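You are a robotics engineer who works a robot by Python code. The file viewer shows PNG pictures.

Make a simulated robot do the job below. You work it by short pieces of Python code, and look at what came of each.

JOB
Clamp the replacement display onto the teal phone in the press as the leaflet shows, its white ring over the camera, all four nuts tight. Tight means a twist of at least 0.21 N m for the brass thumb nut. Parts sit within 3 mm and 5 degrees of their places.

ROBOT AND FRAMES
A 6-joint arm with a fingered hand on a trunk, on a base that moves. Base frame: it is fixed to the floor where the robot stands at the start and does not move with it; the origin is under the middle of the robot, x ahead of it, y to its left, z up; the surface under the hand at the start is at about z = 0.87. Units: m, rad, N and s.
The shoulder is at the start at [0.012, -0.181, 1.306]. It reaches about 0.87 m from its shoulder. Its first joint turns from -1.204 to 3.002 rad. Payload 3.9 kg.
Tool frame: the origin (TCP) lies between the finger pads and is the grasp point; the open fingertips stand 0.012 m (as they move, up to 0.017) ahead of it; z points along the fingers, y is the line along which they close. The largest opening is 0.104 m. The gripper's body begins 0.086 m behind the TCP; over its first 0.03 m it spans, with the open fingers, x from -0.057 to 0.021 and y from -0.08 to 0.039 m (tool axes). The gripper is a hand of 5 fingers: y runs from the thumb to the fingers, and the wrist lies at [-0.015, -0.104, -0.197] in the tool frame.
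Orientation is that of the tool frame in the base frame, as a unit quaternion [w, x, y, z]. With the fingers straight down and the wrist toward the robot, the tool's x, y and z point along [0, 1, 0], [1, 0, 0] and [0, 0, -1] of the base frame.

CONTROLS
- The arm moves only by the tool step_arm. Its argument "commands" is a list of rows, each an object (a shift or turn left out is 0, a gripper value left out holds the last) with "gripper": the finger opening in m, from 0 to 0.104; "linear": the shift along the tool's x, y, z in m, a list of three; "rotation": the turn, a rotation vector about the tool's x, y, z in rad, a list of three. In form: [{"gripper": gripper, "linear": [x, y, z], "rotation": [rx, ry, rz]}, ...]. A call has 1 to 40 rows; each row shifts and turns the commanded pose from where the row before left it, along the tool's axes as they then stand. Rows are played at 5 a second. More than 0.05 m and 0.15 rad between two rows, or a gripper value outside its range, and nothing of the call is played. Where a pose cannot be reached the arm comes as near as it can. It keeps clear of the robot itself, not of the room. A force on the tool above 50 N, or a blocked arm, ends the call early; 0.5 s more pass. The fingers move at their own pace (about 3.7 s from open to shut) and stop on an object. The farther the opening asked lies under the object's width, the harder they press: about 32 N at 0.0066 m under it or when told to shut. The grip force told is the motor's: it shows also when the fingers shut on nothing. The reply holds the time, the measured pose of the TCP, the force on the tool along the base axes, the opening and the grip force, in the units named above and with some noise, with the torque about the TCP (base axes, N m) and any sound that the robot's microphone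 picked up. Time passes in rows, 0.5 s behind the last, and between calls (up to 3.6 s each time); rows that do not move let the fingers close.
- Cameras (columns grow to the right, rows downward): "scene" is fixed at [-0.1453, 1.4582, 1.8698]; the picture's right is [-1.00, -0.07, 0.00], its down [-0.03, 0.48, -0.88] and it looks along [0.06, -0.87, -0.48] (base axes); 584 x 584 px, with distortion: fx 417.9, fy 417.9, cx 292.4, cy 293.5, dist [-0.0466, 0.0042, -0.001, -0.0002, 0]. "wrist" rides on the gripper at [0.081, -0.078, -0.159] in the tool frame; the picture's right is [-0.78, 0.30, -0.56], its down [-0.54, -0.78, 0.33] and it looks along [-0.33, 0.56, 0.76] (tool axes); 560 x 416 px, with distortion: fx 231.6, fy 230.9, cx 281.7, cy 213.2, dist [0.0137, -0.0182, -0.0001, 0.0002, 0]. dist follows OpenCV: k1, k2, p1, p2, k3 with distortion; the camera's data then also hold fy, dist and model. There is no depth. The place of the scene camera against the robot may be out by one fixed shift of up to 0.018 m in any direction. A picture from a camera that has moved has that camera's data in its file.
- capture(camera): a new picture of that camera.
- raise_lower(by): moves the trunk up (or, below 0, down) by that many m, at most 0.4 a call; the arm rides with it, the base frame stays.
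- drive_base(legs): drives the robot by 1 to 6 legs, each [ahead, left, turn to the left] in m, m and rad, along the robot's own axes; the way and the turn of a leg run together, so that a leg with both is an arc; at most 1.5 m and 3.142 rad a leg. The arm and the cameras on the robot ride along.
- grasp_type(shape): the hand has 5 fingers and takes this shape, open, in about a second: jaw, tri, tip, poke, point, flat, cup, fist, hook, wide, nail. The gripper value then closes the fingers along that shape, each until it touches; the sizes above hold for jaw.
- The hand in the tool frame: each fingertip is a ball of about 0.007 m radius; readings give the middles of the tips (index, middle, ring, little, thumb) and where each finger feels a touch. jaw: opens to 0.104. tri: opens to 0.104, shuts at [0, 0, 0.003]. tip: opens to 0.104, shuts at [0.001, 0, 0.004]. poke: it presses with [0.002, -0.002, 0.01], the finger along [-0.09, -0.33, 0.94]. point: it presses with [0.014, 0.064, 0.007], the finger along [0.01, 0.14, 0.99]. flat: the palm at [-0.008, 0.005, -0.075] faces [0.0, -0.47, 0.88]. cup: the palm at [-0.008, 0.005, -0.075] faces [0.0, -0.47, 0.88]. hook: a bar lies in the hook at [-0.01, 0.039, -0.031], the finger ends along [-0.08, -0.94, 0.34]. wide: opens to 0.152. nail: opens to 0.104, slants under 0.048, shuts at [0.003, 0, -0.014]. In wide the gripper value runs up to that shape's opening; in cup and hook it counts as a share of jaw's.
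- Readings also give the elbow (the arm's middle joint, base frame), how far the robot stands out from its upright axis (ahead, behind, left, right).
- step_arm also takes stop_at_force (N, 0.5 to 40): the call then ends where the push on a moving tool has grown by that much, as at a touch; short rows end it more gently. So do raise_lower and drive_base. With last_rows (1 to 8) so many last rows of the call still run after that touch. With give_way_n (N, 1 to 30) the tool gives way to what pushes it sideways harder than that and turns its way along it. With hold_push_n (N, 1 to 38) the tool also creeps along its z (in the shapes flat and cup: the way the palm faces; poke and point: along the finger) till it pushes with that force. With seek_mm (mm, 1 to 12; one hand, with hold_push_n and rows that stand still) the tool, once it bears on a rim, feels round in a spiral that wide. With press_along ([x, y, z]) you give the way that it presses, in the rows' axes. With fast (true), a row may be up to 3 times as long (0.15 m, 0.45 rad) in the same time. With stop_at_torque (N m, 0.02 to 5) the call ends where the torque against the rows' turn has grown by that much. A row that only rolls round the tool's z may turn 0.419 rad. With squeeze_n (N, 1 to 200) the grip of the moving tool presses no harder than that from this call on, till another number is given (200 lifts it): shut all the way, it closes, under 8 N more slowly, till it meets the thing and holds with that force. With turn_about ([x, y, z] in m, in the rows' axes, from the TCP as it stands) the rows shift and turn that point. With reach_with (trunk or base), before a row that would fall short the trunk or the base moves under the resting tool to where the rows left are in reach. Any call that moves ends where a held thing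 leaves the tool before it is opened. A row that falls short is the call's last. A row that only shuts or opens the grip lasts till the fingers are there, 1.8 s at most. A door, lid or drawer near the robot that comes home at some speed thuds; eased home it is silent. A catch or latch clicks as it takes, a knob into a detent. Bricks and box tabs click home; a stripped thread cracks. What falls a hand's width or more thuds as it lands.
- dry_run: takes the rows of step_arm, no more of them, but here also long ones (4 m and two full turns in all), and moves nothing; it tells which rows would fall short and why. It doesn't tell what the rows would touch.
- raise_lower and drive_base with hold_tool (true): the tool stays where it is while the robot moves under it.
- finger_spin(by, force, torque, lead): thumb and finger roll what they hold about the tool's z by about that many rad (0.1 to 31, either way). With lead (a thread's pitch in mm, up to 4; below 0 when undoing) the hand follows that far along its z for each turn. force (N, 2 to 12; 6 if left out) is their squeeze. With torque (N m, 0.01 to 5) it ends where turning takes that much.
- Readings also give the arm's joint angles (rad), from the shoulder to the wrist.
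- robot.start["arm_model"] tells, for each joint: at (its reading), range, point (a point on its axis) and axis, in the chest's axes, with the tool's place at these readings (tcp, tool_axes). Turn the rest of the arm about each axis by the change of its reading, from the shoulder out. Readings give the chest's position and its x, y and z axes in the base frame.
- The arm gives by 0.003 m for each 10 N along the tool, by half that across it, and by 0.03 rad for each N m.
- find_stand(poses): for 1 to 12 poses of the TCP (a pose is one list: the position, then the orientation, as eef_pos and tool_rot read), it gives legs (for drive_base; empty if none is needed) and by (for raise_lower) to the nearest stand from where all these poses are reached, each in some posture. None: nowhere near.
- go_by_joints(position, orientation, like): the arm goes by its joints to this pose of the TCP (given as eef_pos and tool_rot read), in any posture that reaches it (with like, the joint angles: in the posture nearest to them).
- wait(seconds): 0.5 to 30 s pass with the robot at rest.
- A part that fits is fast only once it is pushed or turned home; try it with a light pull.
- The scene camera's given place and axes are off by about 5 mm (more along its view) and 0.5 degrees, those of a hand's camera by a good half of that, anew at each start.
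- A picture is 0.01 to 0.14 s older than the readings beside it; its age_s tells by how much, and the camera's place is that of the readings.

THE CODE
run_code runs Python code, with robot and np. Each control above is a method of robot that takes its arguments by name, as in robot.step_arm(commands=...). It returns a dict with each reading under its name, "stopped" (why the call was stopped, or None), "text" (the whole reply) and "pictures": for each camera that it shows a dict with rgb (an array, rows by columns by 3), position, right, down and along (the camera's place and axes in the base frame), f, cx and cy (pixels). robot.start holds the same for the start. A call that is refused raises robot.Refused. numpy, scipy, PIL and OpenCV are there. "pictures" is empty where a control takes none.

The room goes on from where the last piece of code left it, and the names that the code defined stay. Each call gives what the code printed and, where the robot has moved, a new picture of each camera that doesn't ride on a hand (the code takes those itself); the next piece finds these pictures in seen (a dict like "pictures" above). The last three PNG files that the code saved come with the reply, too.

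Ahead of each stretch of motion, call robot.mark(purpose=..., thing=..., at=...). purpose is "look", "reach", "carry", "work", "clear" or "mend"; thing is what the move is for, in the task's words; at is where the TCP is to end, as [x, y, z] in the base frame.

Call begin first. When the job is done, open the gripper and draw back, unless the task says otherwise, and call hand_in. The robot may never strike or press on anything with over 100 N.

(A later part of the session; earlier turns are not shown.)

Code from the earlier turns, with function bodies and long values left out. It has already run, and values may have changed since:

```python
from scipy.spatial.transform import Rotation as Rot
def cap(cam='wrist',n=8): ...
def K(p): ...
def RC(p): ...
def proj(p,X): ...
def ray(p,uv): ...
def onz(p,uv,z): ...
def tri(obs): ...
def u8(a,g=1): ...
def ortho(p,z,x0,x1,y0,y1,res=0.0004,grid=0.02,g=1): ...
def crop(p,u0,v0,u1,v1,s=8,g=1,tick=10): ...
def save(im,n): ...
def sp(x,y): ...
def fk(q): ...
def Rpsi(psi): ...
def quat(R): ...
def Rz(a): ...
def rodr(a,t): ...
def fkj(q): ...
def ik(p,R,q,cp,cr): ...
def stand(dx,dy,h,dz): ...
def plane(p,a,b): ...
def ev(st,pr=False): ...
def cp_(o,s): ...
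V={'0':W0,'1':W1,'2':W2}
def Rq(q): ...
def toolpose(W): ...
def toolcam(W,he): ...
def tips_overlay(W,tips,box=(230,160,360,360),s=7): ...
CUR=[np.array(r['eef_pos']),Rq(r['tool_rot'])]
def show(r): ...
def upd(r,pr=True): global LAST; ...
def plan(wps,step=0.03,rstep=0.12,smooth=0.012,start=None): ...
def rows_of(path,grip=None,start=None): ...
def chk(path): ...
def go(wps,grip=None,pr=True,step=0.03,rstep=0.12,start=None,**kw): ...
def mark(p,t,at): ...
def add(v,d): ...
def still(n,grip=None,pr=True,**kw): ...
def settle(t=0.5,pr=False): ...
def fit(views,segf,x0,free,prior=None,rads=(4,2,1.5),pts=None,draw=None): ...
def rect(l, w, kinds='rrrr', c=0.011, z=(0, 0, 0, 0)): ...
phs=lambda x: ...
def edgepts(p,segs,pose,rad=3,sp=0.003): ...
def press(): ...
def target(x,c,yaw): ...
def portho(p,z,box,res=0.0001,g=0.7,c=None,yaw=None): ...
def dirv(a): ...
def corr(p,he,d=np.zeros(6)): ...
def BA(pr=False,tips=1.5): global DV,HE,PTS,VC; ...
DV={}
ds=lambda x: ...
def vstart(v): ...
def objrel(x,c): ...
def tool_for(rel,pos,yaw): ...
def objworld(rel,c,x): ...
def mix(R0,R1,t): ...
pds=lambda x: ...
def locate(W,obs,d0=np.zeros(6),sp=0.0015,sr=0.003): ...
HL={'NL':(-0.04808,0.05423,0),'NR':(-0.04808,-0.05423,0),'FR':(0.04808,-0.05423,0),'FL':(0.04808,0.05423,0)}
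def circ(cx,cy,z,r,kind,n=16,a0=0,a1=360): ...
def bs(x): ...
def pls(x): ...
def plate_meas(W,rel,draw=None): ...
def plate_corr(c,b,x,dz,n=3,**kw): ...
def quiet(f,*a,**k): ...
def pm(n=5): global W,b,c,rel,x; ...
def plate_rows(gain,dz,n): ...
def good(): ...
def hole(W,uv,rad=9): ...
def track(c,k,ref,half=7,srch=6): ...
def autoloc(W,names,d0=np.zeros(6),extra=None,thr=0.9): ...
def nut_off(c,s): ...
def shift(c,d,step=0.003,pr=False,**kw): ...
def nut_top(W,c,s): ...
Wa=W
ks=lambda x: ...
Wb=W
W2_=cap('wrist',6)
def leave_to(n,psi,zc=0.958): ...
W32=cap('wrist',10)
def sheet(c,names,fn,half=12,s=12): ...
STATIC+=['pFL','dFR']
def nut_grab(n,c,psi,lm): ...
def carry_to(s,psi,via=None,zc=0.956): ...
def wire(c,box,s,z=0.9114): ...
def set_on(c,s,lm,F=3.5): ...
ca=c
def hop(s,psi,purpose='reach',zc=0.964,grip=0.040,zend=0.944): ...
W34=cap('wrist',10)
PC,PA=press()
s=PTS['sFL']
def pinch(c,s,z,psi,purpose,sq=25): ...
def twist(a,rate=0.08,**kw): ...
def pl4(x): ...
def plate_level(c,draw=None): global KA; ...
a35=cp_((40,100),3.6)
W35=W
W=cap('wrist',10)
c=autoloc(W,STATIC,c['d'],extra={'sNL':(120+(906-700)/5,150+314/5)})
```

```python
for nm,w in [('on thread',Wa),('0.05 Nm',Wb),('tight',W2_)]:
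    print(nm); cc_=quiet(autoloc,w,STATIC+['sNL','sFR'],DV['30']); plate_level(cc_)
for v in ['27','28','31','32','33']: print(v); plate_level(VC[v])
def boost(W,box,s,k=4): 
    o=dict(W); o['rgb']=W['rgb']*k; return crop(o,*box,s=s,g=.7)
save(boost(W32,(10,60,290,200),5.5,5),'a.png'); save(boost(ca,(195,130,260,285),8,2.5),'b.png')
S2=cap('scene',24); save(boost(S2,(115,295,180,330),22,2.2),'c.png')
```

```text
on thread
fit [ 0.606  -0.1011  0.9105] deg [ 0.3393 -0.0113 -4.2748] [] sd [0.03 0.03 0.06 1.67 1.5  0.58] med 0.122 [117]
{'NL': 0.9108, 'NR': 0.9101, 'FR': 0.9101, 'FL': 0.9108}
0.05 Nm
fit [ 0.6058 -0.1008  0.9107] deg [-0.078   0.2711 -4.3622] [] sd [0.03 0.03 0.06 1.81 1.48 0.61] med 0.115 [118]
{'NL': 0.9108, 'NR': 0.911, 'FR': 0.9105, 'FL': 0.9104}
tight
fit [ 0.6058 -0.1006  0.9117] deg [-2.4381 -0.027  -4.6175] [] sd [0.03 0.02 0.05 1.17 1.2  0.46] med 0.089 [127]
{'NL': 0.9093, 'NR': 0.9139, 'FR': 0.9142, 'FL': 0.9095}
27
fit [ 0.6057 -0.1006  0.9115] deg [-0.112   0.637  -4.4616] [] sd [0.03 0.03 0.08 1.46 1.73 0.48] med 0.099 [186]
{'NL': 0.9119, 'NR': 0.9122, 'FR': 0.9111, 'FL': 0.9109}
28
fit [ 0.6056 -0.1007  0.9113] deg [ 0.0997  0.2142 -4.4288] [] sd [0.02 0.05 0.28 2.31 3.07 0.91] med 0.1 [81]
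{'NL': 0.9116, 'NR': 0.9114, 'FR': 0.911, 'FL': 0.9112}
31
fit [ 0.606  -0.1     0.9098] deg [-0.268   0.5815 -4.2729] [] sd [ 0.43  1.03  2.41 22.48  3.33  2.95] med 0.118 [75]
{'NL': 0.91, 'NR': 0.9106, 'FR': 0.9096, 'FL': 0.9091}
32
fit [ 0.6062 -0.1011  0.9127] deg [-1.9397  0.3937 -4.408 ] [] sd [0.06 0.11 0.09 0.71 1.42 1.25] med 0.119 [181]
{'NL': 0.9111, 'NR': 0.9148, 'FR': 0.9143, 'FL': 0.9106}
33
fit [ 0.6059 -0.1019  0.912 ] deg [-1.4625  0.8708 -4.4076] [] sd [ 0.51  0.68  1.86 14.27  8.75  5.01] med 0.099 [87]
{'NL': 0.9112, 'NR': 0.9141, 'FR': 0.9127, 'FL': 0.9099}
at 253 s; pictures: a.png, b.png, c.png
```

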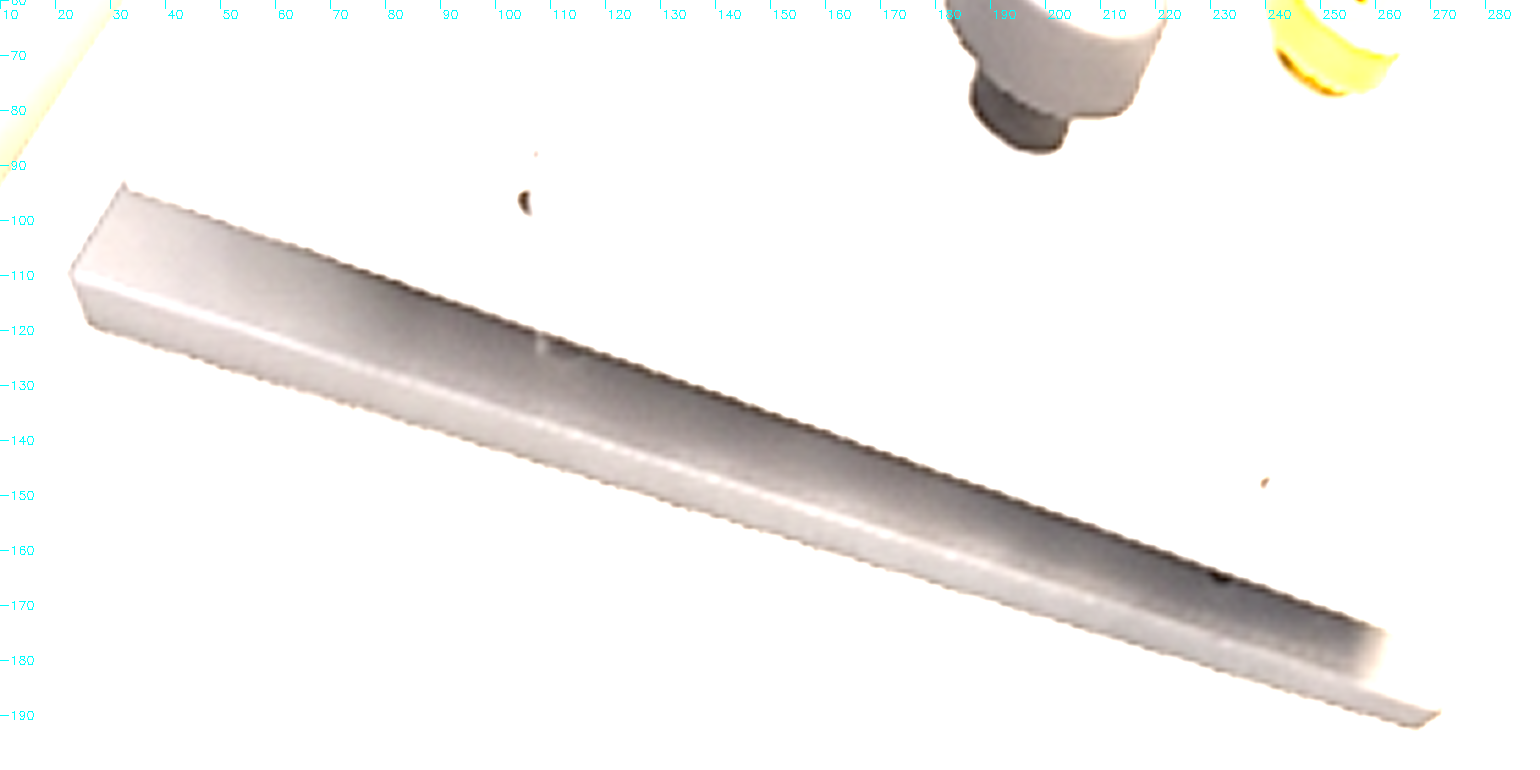

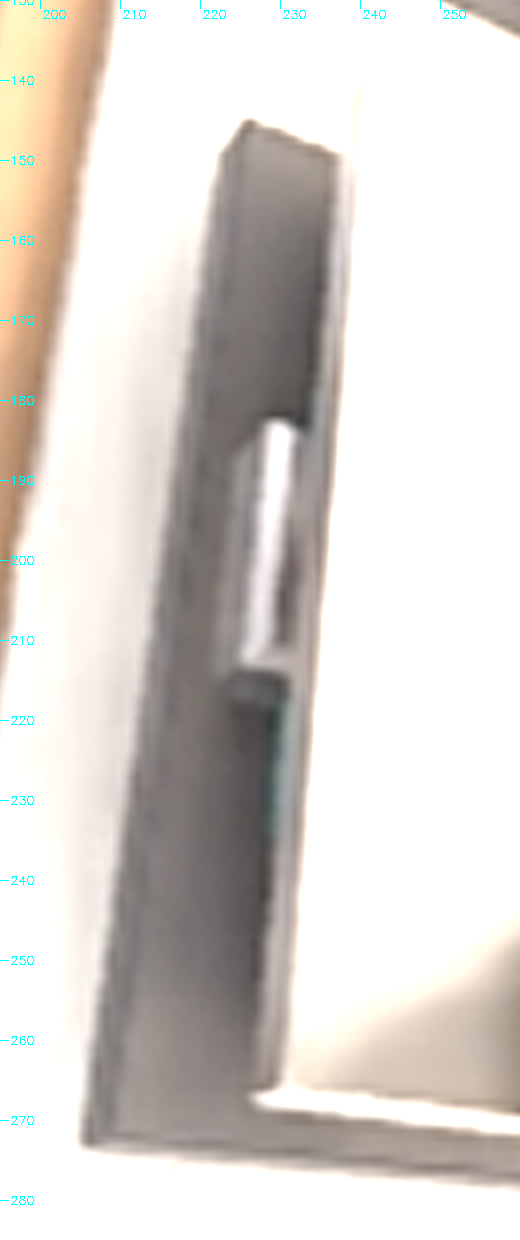

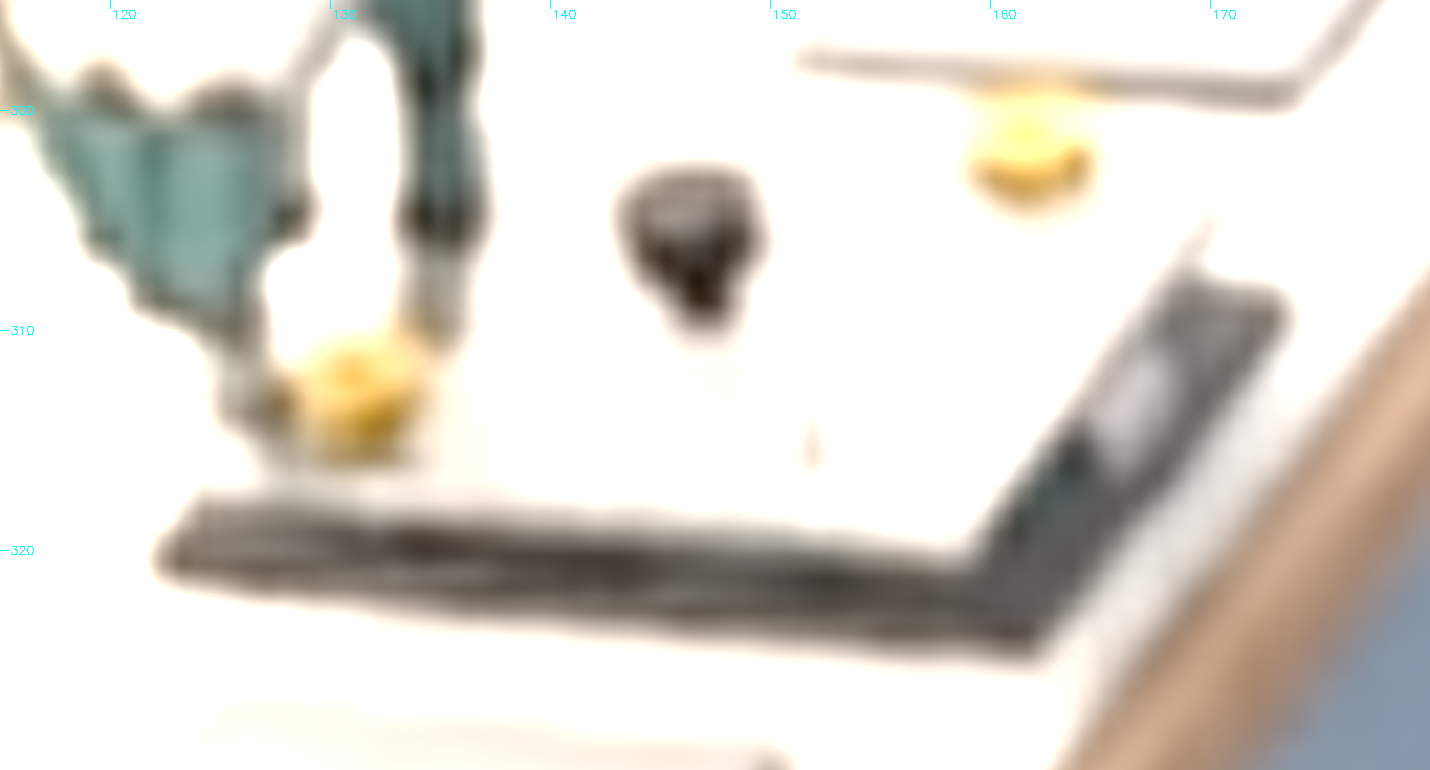

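```python
import inspect, time
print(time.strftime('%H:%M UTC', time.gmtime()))
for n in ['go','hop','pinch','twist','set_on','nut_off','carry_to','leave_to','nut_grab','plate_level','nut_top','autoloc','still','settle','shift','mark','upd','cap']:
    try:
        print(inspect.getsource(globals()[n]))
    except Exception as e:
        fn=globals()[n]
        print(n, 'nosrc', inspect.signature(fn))
print(CUR)
W=cap('wrist',4)
S=cap('scene',4)
from PIL import Image
save(Image.fromarray(W['rgb'].astype(np.uint8)).resize((1400,1040),Image.LANCZOS),'a.png')
```

```text
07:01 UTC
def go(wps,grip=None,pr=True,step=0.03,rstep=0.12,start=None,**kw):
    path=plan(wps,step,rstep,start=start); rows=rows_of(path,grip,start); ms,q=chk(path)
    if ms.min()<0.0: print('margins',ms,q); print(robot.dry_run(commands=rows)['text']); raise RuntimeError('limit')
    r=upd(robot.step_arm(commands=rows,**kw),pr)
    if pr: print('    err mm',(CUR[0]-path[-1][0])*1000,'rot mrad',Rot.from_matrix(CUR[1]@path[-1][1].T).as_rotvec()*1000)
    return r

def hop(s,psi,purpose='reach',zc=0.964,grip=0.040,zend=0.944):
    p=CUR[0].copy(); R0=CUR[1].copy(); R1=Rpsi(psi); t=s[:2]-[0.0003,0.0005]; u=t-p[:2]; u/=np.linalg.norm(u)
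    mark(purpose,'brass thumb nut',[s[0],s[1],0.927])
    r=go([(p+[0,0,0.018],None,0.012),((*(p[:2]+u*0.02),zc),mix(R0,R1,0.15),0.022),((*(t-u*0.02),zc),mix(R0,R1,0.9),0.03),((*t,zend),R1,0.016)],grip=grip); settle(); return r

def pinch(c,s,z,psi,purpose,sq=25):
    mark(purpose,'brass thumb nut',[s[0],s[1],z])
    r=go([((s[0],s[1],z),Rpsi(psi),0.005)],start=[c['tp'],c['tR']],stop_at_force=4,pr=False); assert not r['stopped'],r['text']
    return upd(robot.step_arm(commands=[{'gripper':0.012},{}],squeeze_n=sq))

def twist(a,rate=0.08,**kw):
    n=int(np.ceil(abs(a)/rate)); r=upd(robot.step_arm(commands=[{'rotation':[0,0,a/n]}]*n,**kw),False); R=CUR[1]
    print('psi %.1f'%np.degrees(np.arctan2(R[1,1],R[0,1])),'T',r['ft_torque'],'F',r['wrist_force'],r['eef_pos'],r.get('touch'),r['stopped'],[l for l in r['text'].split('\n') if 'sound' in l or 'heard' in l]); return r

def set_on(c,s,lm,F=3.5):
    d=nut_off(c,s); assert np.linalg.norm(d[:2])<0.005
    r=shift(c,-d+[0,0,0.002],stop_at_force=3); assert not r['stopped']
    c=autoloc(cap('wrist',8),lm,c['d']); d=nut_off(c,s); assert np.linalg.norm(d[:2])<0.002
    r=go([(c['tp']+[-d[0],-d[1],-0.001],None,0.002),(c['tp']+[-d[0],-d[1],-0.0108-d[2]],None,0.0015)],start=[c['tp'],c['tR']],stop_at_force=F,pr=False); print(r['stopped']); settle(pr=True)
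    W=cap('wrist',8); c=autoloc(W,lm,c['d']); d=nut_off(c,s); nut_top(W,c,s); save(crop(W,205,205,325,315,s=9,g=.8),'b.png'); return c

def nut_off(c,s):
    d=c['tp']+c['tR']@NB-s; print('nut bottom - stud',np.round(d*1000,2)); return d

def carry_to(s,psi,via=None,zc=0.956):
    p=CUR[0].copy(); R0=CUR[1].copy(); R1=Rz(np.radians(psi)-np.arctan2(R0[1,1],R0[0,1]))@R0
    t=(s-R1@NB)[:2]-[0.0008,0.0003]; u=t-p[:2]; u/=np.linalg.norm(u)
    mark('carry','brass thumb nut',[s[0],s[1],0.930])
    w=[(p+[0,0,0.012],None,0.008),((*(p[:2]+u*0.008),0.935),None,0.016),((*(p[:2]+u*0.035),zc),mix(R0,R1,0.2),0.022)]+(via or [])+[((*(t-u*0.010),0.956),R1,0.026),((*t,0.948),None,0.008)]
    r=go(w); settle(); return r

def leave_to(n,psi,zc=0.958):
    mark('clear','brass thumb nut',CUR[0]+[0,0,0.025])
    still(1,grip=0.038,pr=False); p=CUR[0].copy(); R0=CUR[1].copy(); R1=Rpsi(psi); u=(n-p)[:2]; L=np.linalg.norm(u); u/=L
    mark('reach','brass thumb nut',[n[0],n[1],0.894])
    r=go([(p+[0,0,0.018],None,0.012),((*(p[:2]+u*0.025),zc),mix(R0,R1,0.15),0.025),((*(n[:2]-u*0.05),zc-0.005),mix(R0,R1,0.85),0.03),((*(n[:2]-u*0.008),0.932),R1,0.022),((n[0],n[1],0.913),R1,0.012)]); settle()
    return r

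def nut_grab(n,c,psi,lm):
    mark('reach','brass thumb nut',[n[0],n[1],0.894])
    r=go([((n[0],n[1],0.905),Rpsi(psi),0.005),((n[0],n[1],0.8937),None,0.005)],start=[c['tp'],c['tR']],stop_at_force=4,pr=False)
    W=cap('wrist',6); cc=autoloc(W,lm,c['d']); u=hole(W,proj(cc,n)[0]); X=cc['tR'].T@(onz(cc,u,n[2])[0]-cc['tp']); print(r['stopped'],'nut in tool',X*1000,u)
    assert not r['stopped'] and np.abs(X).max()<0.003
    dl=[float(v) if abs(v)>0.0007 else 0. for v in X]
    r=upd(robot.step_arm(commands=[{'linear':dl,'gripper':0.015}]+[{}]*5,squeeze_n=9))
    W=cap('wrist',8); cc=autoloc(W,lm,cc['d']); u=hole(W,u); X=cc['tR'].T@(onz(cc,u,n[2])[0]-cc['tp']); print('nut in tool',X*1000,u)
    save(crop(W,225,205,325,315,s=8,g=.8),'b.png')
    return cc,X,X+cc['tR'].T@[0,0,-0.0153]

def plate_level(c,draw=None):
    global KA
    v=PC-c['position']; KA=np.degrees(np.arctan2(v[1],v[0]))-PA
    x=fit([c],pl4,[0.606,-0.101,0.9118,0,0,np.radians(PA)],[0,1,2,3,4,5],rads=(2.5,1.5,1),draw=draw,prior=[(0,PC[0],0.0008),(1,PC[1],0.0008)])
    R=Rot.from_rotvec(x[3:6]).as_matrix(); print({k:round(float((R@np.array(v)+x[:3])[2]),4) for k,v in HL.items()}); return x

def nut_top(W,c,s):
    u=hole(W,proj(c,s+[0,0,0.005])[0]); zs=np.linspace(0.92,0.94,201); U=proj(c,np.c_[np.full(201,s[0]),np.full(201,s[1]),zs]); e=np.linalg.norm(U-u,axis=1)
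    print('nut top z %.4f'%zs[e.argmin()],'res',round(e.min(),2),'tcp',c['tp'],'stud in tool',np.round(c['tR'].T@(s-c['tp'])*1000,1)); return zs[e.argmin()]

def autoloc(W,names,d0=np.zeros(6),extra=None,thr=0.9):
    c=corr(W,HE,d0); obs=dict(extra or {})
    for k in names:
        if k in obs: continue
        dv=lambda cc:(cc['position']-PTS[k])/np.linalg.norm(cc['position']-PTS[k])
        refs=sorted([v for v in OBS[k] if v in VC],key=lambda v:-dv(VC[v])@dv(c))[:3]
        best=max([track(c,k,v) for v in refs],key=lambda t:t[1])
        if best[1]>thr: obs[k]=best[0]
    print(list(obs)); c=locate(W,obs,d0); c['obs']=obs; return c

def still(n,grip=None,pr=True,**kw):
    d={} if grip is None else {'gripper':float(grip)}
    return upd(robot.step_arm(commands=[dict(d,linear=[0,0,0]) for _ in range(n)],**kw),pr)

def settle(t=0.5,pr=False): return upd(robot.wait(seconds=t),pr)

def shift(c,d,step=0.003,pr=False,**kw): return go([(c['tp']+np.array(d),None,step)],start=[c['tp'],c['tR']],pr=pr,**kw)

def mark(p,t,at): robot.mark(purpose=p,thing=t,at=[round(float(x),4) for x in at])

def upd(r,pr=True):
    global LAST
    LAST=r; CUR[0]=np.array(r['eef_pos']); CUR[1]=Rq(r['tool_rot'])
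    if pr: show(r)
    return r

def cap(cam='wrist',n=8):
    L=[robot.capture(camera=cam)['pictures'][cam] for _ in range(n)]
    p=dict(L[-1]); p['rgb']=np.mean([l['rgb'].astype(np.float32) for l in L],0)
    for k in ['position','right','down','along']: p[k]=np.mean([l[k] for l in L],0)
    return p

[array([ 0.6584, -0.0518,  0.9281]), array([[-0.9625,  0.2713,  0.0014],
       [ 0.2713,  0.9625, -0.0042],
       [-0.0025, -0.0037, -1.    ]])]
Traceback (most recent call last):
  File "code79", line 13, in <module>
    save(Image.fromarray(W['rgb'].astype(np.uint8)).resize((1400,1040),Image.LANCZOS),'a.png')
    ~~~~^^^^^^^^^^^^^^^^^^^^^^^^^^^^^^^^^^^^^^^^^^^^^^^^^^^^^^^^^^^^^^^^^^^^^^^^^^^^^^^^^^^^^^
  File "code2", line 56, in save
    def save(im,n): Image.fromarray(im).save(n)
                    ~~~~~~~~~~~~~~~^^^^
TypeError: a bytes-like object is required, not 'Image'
at 253 s; pictures: none, as the robot has not moved
```

```python
save(crop(W,0,0,560,416,s=2.5,g=.8),'a.png')
u=proj(S,np.array([PC[0],PC[1],0.9]))[0]; print(u)
save(crop(S,int(u[0])-40,int(u[1])-30,int(u[0])+40,int(u[1])+30,s=14,g=.9),'b.png')
c=autoloc(W,STATIC+['sNL','sFR'],DV['34'])
x=plate_level(c,'c.png'); nut_top(W,c,PTS['sFL']); nut_top(W,c,PTS['sNR'])
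```

```text
[148.9941 310.6313]
['rNL', 'rNR', 'rFL', 'rFR', 'matNL']
loc [ 0.9  -1.    0.35  7.54  1.73  2.14] [-0.47 -0.11  0.56  0.08  0.24 -0.01 -0.29  0.14  0.01 -0.08]
fit [ 0.6069 -0.1012  0.9112] deg [-1.0007 -0.0966 -4.2155] [] sd [0.02 0.04 0.06 1.18 0.99 0.71] med 0.089 [120]
{'NL': 0.9101, 'NR': 0.912, 'FR': 0.9122, 'FL': 0.9103}
nut top z 0.9269 res 0.84 tcp [ 0.6577 -0.052   0.9265] stud in tool [-0.6  1.4  2.4]
nut top z 0.9200 res nan tcp [ 0.6577 -0.052   0.9265] stud in tool [  72.7 -123.5    2. ]
at 253 s; pictures: a.png, b.png, c.png
```

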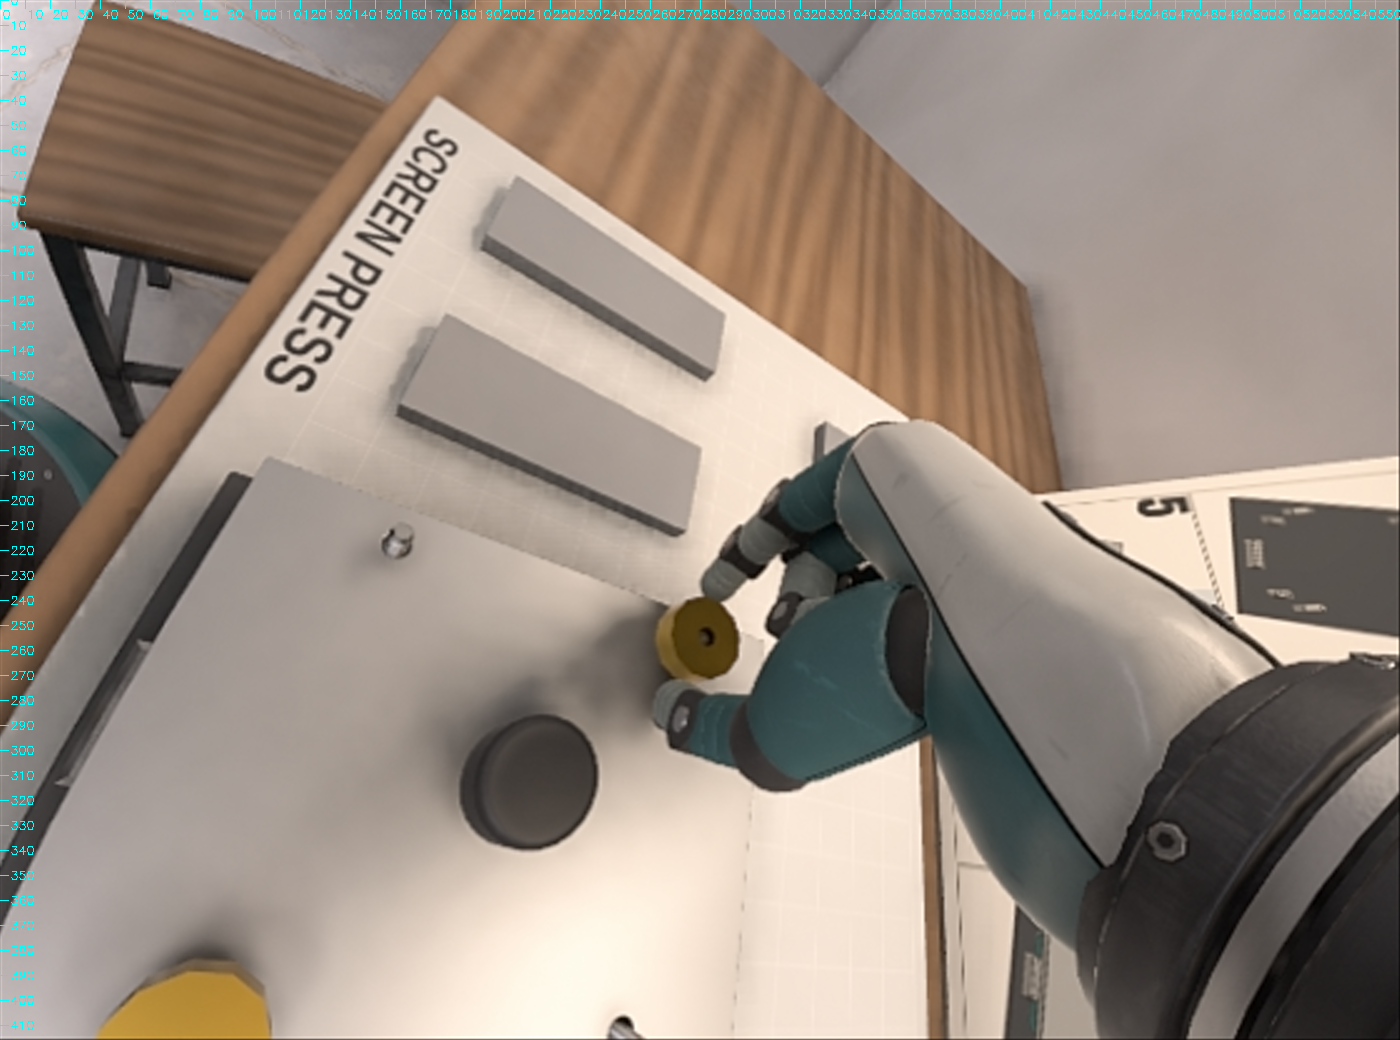

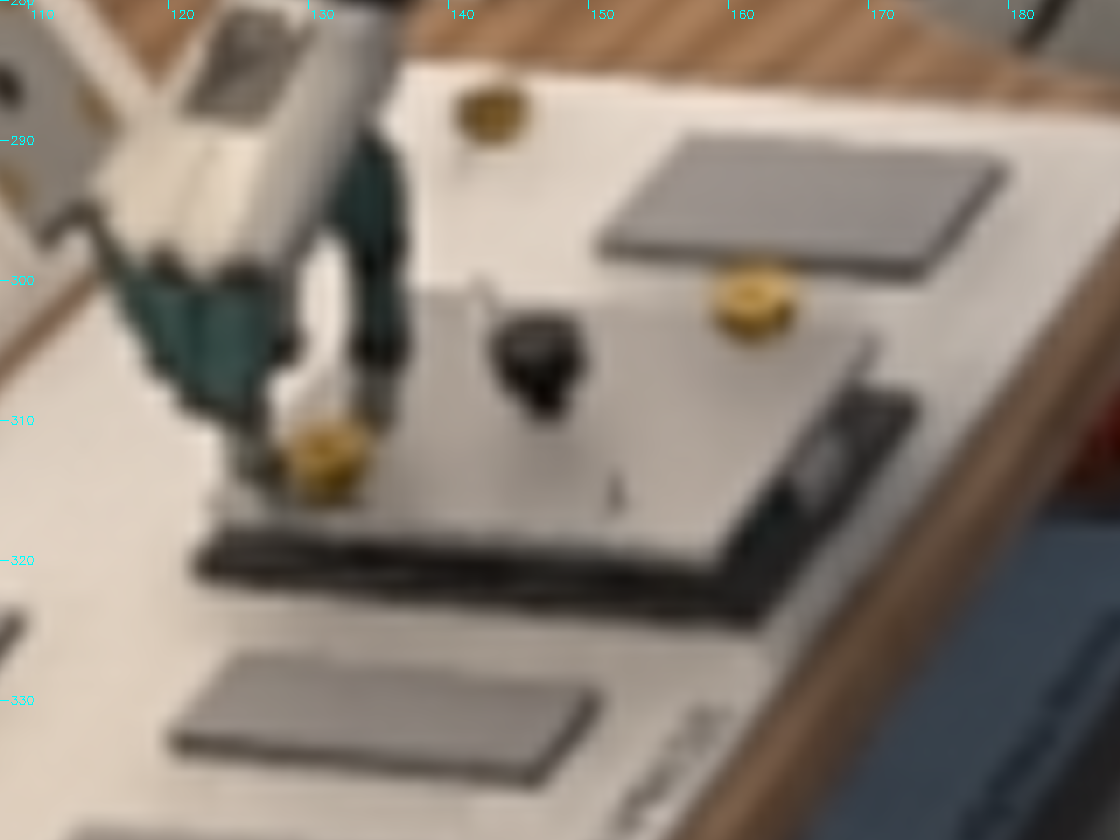

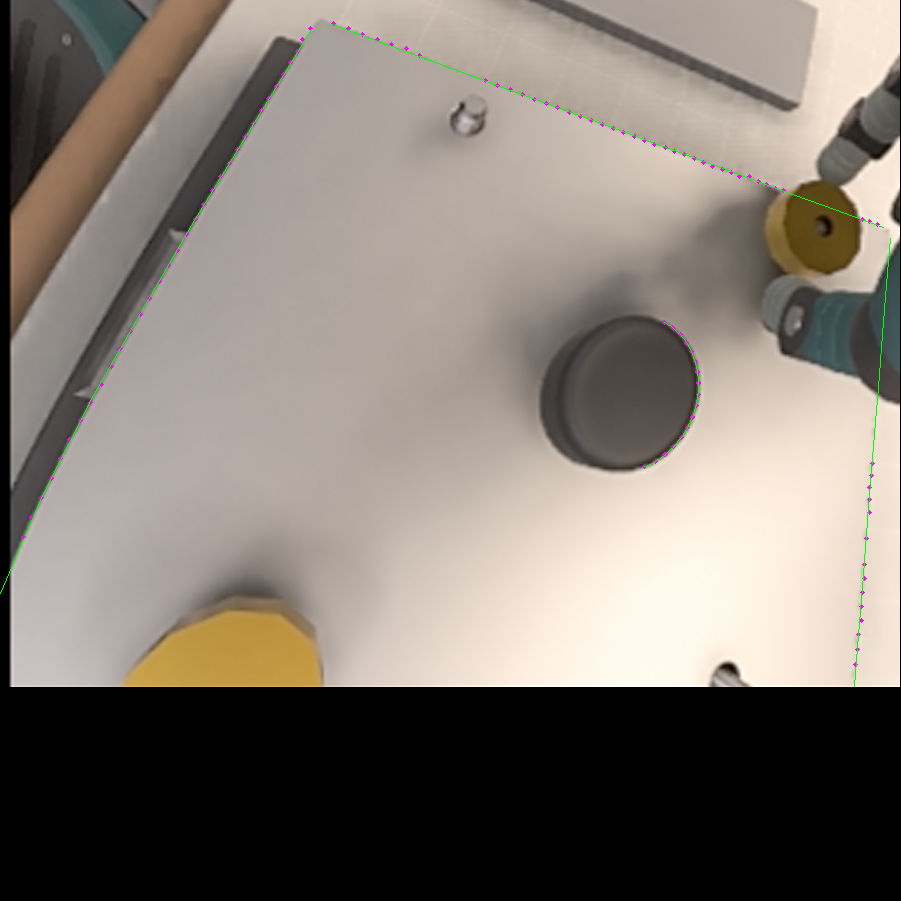

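```python
mark('mend','brass thumb nut',CUR[0])
r=upd(robot.finger_spin(by=-2.2,force=6,lead=-1.0)); print(r['text'])
W=cap('wrist',8); c=autoloc(W,STATIC+['sNL','sFR'],c['d'])
x=plate_level(c,'c.png'); nut_top(W,c,PTS['sFL'])
```

```text
stopped None t 272.6 pos [0.6582, -0.0521, 0.9286] psi 80.48 z [ 0.0055 -0.0065 -1.    ] F [-1.2, -0.3, -0.5] T [0.02, -0.03, 0.03] w 0.0263 0.0
    mean force: [-0.23, -0.22, -0.61]
    fingertips: [[0.0004, 0.0212, 0.0037], [-0.008, -0.0037, -0.0504], [-0.0252, -0.0071, -0.0585], [-0.0354, -0.0073, -0.0649], [-0.0019, -0.0214, 0.0025]]
    joint angles: [0.485, 0.236, 0.0, 1.604, 0.801, -1.723, -0.911]
    fingers rolled: -2.199
    strokes: 2
time_s: 272.6
eef_pos: [0.6582, -0.0521, 0.9286]
tool_rot: [0.003, 0.083, 0.997, -0.003]
wrist_force: [-1.2, -0.3, -0.5]
mean force: [-0.23, -0.22, -0.61]
ft_torque: [0.02, -0.03, 0.03]
gripper_width: 0.0263
gripper_force: 0.0
shape: tip
fingertips: [[0.0004, 0.0212, 0.0037], [-0.008, -0.0037, -0.0504], [-0.0252, -0.0071, -0.0585], [-0.0354, -0.0073, -0.0649], [-0.0019, -0.0214, 0.0025]]
joint angles: [0.485, 0.236, 0.0, 1.604, 0.801, -1.723, -0.911]
elbow: [0.3519, -0.1847, 1.0335]
trunk travel left (down, up): [-0.409, 0.048]
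robot x, y, heading: [0.1029, 0.0059, 0.302]
stands out: [0.583, 0.31, 0.284, 0.368]
chest position: [0.075, -0.005, 1.3056]
chest axes: [[0.9559, 0.2934, -0.0083], [-0.2934, 0.956, 0.0025], [0.0087, 0.0, 1.0]]
fingers rolled: -2.199
strokes: 2
['rNL', 'rNR', 'rFL', 'rFR', 'matNL']
loc [0.   0.07 0.75 6.71 3.12 2.43] [-0.27 -0.01  0.29 -0.12  0.13  0.15 -0.11 -0.   -0.07  0.  ]
fit [ 0.607  -0.1008  0.9107] deg [-0.7496  0.5783 -4.1462] [] sd [0.02 0.04 0.06 1.11 0.88 0.68] med 0.093 [125]
{'NL': 0.9104, 'NR': 0.9119, 'FR': 0.911, 'FL': 0.9095}
nut top z 0.9273 res 0.83 tcp [ 0.6576 -0.0522  0.9273] stud in tool [-0.9  1.6  3.2]
at 273 s; pictures: scene, c.png
```

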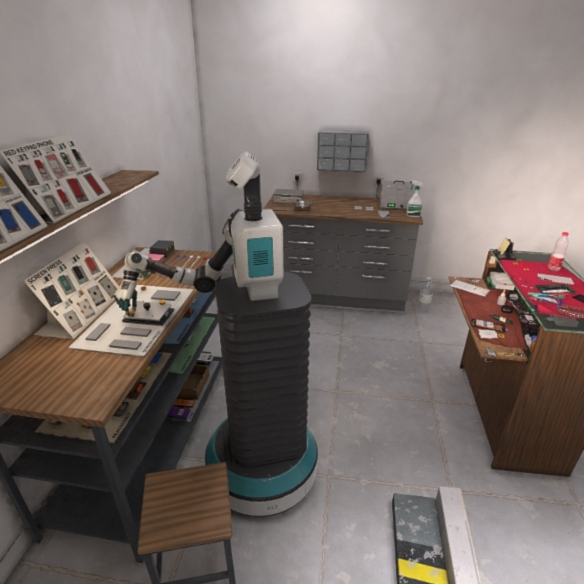

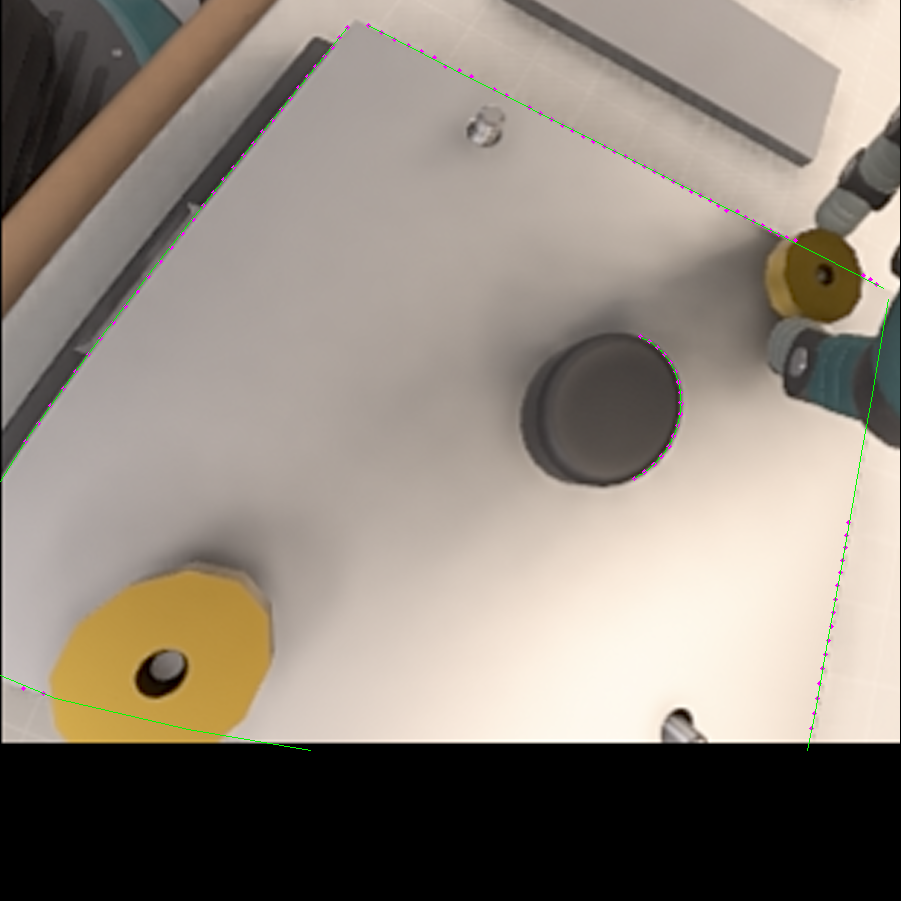

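```python
print(HL); print(list(V.keys()))
def studview(W,c,k,s=14,h=22):
    u=proj(c,PTS[k]-[0,0,0.006])[0]; u0,v0=int(u[0])-h,int(u[1])-h
    u0=min(max(u0,0),560-2*h); v0=min(max(v0,0),416-2*h)
    im=np.ascontiguousarray(crop(W,u0,v0,u0+2*h,v0+2*h,s=s,g=.9))
    import cv2
    a=np.linspace(0,2*np.pi,60)
    for z,r_,col in [(0.924,0.0028,(0,255,0)),(0.911,0.004,(255,0,255))]:
        U=proj(c,np.c_[PTS[k][0]+r_*np.cos(a),PTS[k][1]+r_*np.sin(a),np.full(60,z)])
        cv2.polylines(im,[np.round((U-[u0,v0]+0.5)*s).astype(np.int32)],True,col,1)
    return im
save(np.hstack([studview(W,c,'sNL'),studview(W,c,'sFR')]),'a.png')
```

```text
{'NL': (-0.04808, 0.05423, 0), 'NR': (-0.04808, -0.05423, 0), 'FR': (0.04808, -0.05423, 0), 'FL': (0.04808, 0.05423, 0)}
['0', '1', '2', '3', '4', '5', '6', '7', '8', '11', '17', '21', '28', '27', '30', '31', '32', '33', '34']
at 273 s; pictures: a.png
```

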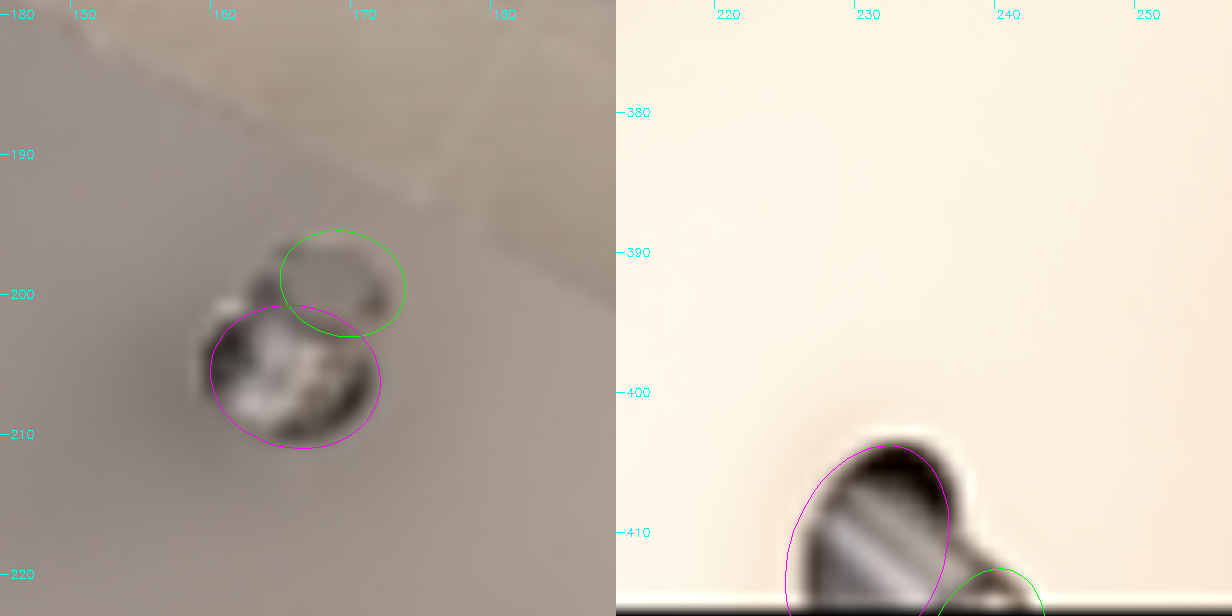

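```python
n3=PTS['nut3'].copy()
r=leave_to(n3,58)
W=cap('wrist',8); c=autoloc(W,STATIC+['sFR','sNL'],DV['32'])
save(crop(W,0,0,560,416,s=2.5,g=.8),'a.png')
sheet(c,STATIC+['sFR','sNL','nut3','nut4'],'b.png')
```

```text
stopped None t 276.7 pos [0.7502, -0.2912, 0.9124] psi 58.20 z [-0.0019  0.0005 -1.    ] F [0.2, -0.1, -0.2] T [0.05, -0.01, 0.01] w 0.0375 0.0
    fingertips: [[-0.0004, 0.0251, 0.0042], [-0.0081, -0.0041, -0.047], [-0.0251, -0.0065, -0.0554], [-0.036, -0.0075, -0.062], [0.0, -0.027, 0.0022]]
    joint angles: [0.681, 0.656, 0.0, 0.977, 1.066, -1.421, -1.066]
    joints allow a turn about the tool's z of: [2.793, -0.175]
    err mm [ 0.5513  1.5819 -0.6   ] rot mrad [0.5511 1.922  3.5539]
['leafBL', 'pFL', 'dFR']
loc [ 0.14  0.77  0.37  0.07  3.33 -1.3 ] [ 0.35  0.74  0.04  0.03 -0.51 -0.72]
at 277 s; pictures: scene, a.png, b.png
```

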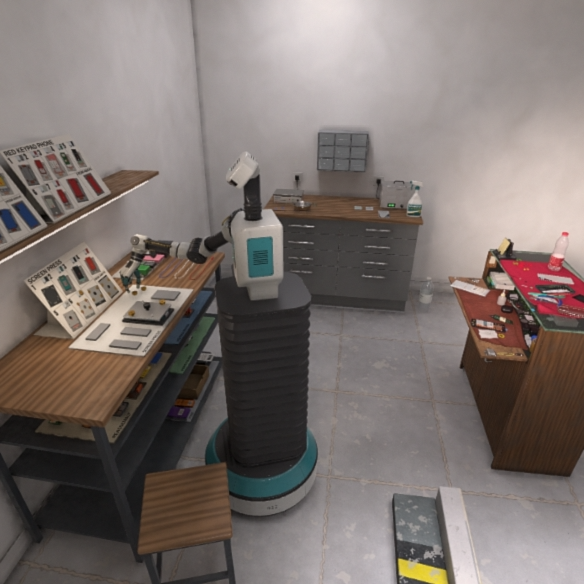

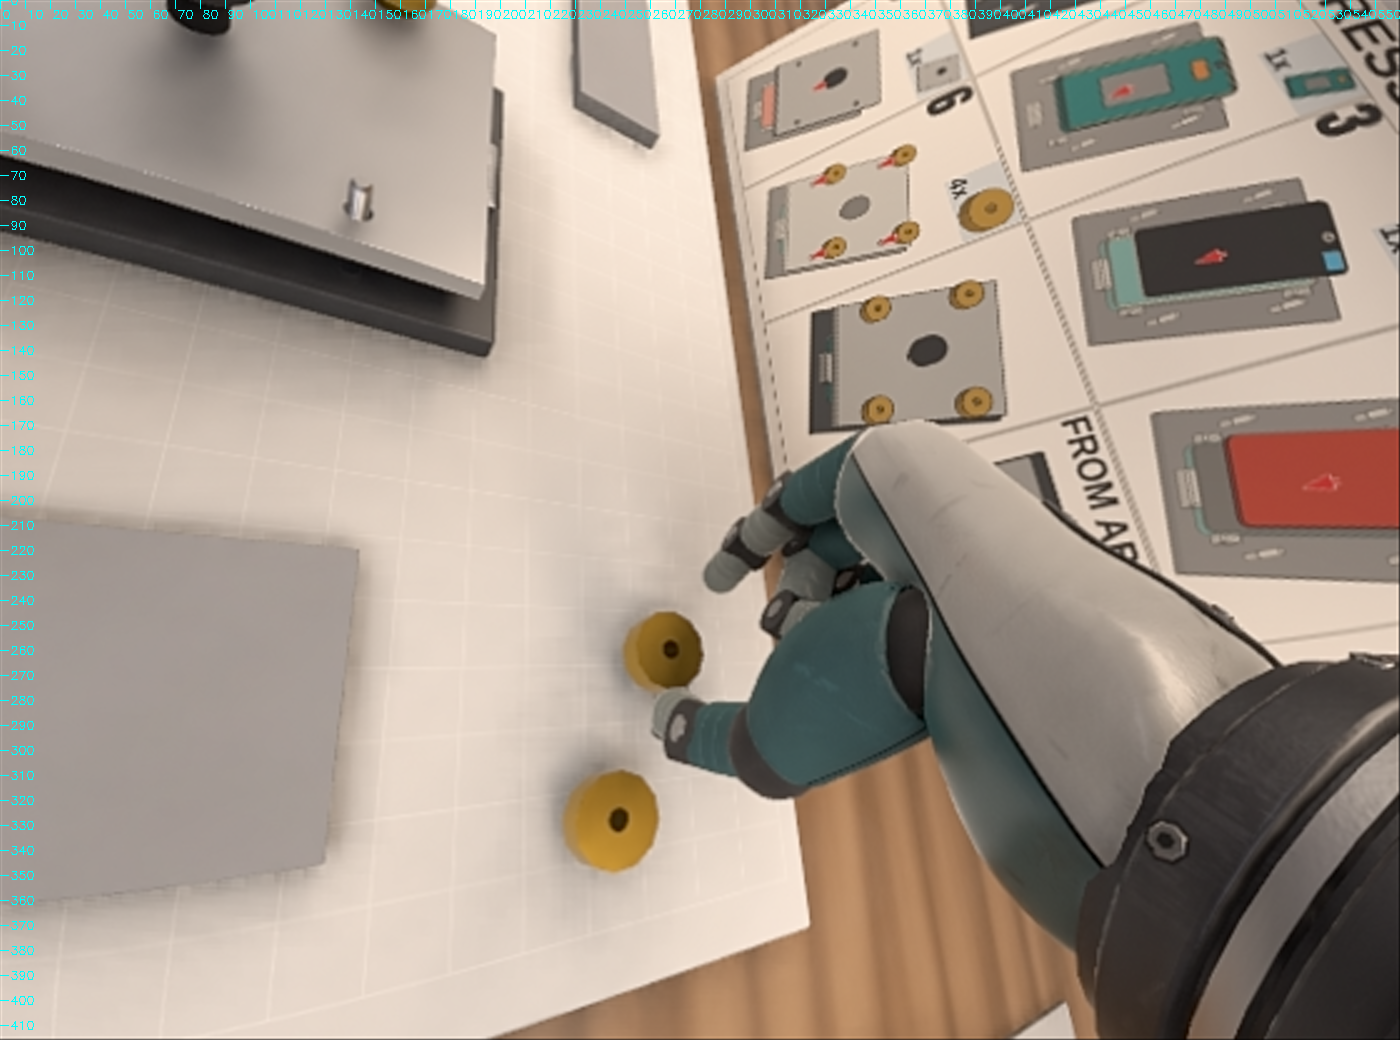

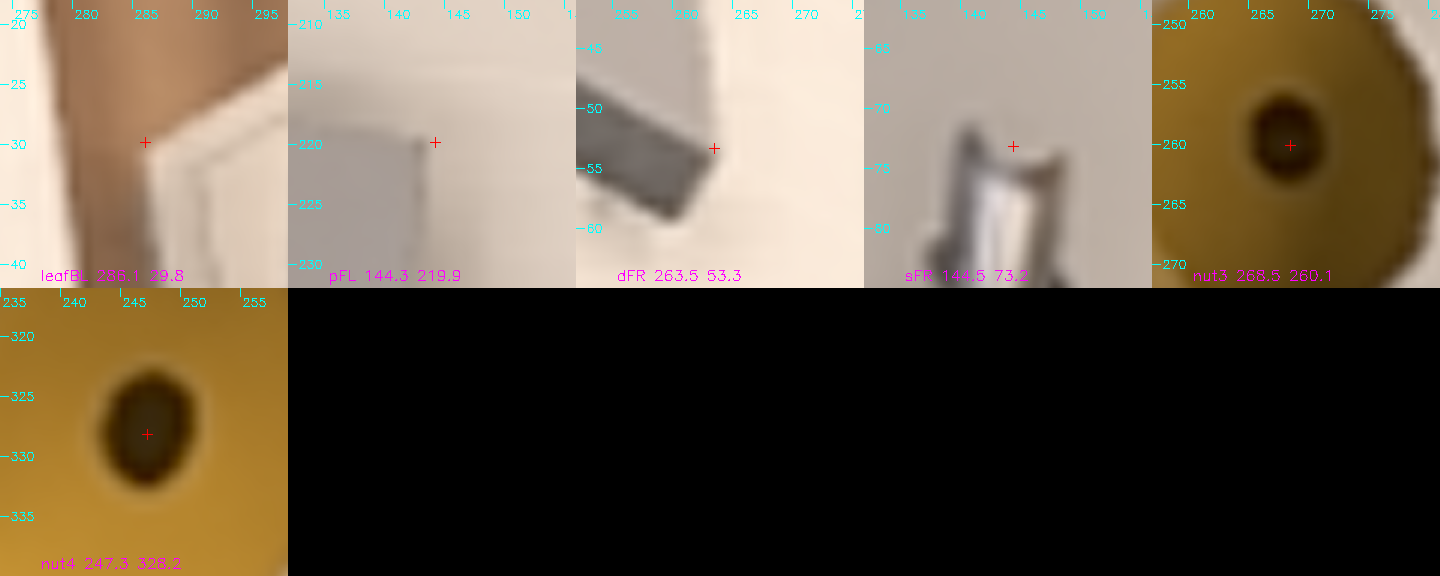

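```python
print(list(PTS))
W=cap('wrist',16)
obs=dict(c['obs']); obs['nut3']=hole(W,proj(c,PTS['nut3'])[0]); obs['nut4']=hole(W,proj(c,PTS['nut4'])[0]); obs['sFR']=np.array([144.6,72.9])
c=locate(W,obs,DV['32']); c['obs']=obs; print(obs,c['tp'])
x=fit([c],lambda x:rect(0.0851,0.0661,'cccc',c=0.003),[PC[0],PC[1],0.9112,0,0,np.radians(PA)],[2,3,4],rads=(2,1.5,1),draw='c.png')
save(crop(W,0,20,220,150,s=6,g=.4),'a.png')
```

```text
['battNL', 'battFL', 'battFR', 'battNR', 'orange', 'cam', 'nut1', 'sNL', 'sFL', 'sNR', 'bNL', 'bFL', 'matFL', 'matNL', 'gNL', 'gFL', 'gNR', 'hNL', 'hFL', 'ring', 'blue', 'sFR', 'bFR', 'gFR', 'leafBL', 'knob', 'hFR', 'nut3', 'nut4', 'nut2', 'rFL', 'rFR', 'rNL', 'rNR', 'dNL', 'pFL', 'dFR', 'nut2b', 'tNR']
loc [ 0.05  0.5   0.6  -0.83  2.35 -1.83] [ 0.25  0.54  0.11 -0.25 -0.6  -0.9   0.19  0.17 -0.11  0.04 -0.07  0.1 ]
{'leafBL': array([285.7949,  29.107 ]), 'pFL': array([144.2375, 219.8379]), 'dFR': array([264.0445,  54.0563]), 'nut3': array([268.2408, 259.6216]), 'nut4': array([247.3514, 327.7387]), 'sFR': array([144.6,  72.9])} [ 0.7515 -0.2919  0.9121]
fit [ 0.6066 -0.1011  0.9107] deg [-0.4173 -0.3816 -4.4646] [] sd [ 2.17  2.76 27.01] med 0.104 [38]
at 277 s; pictures: c.png, a.png
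```

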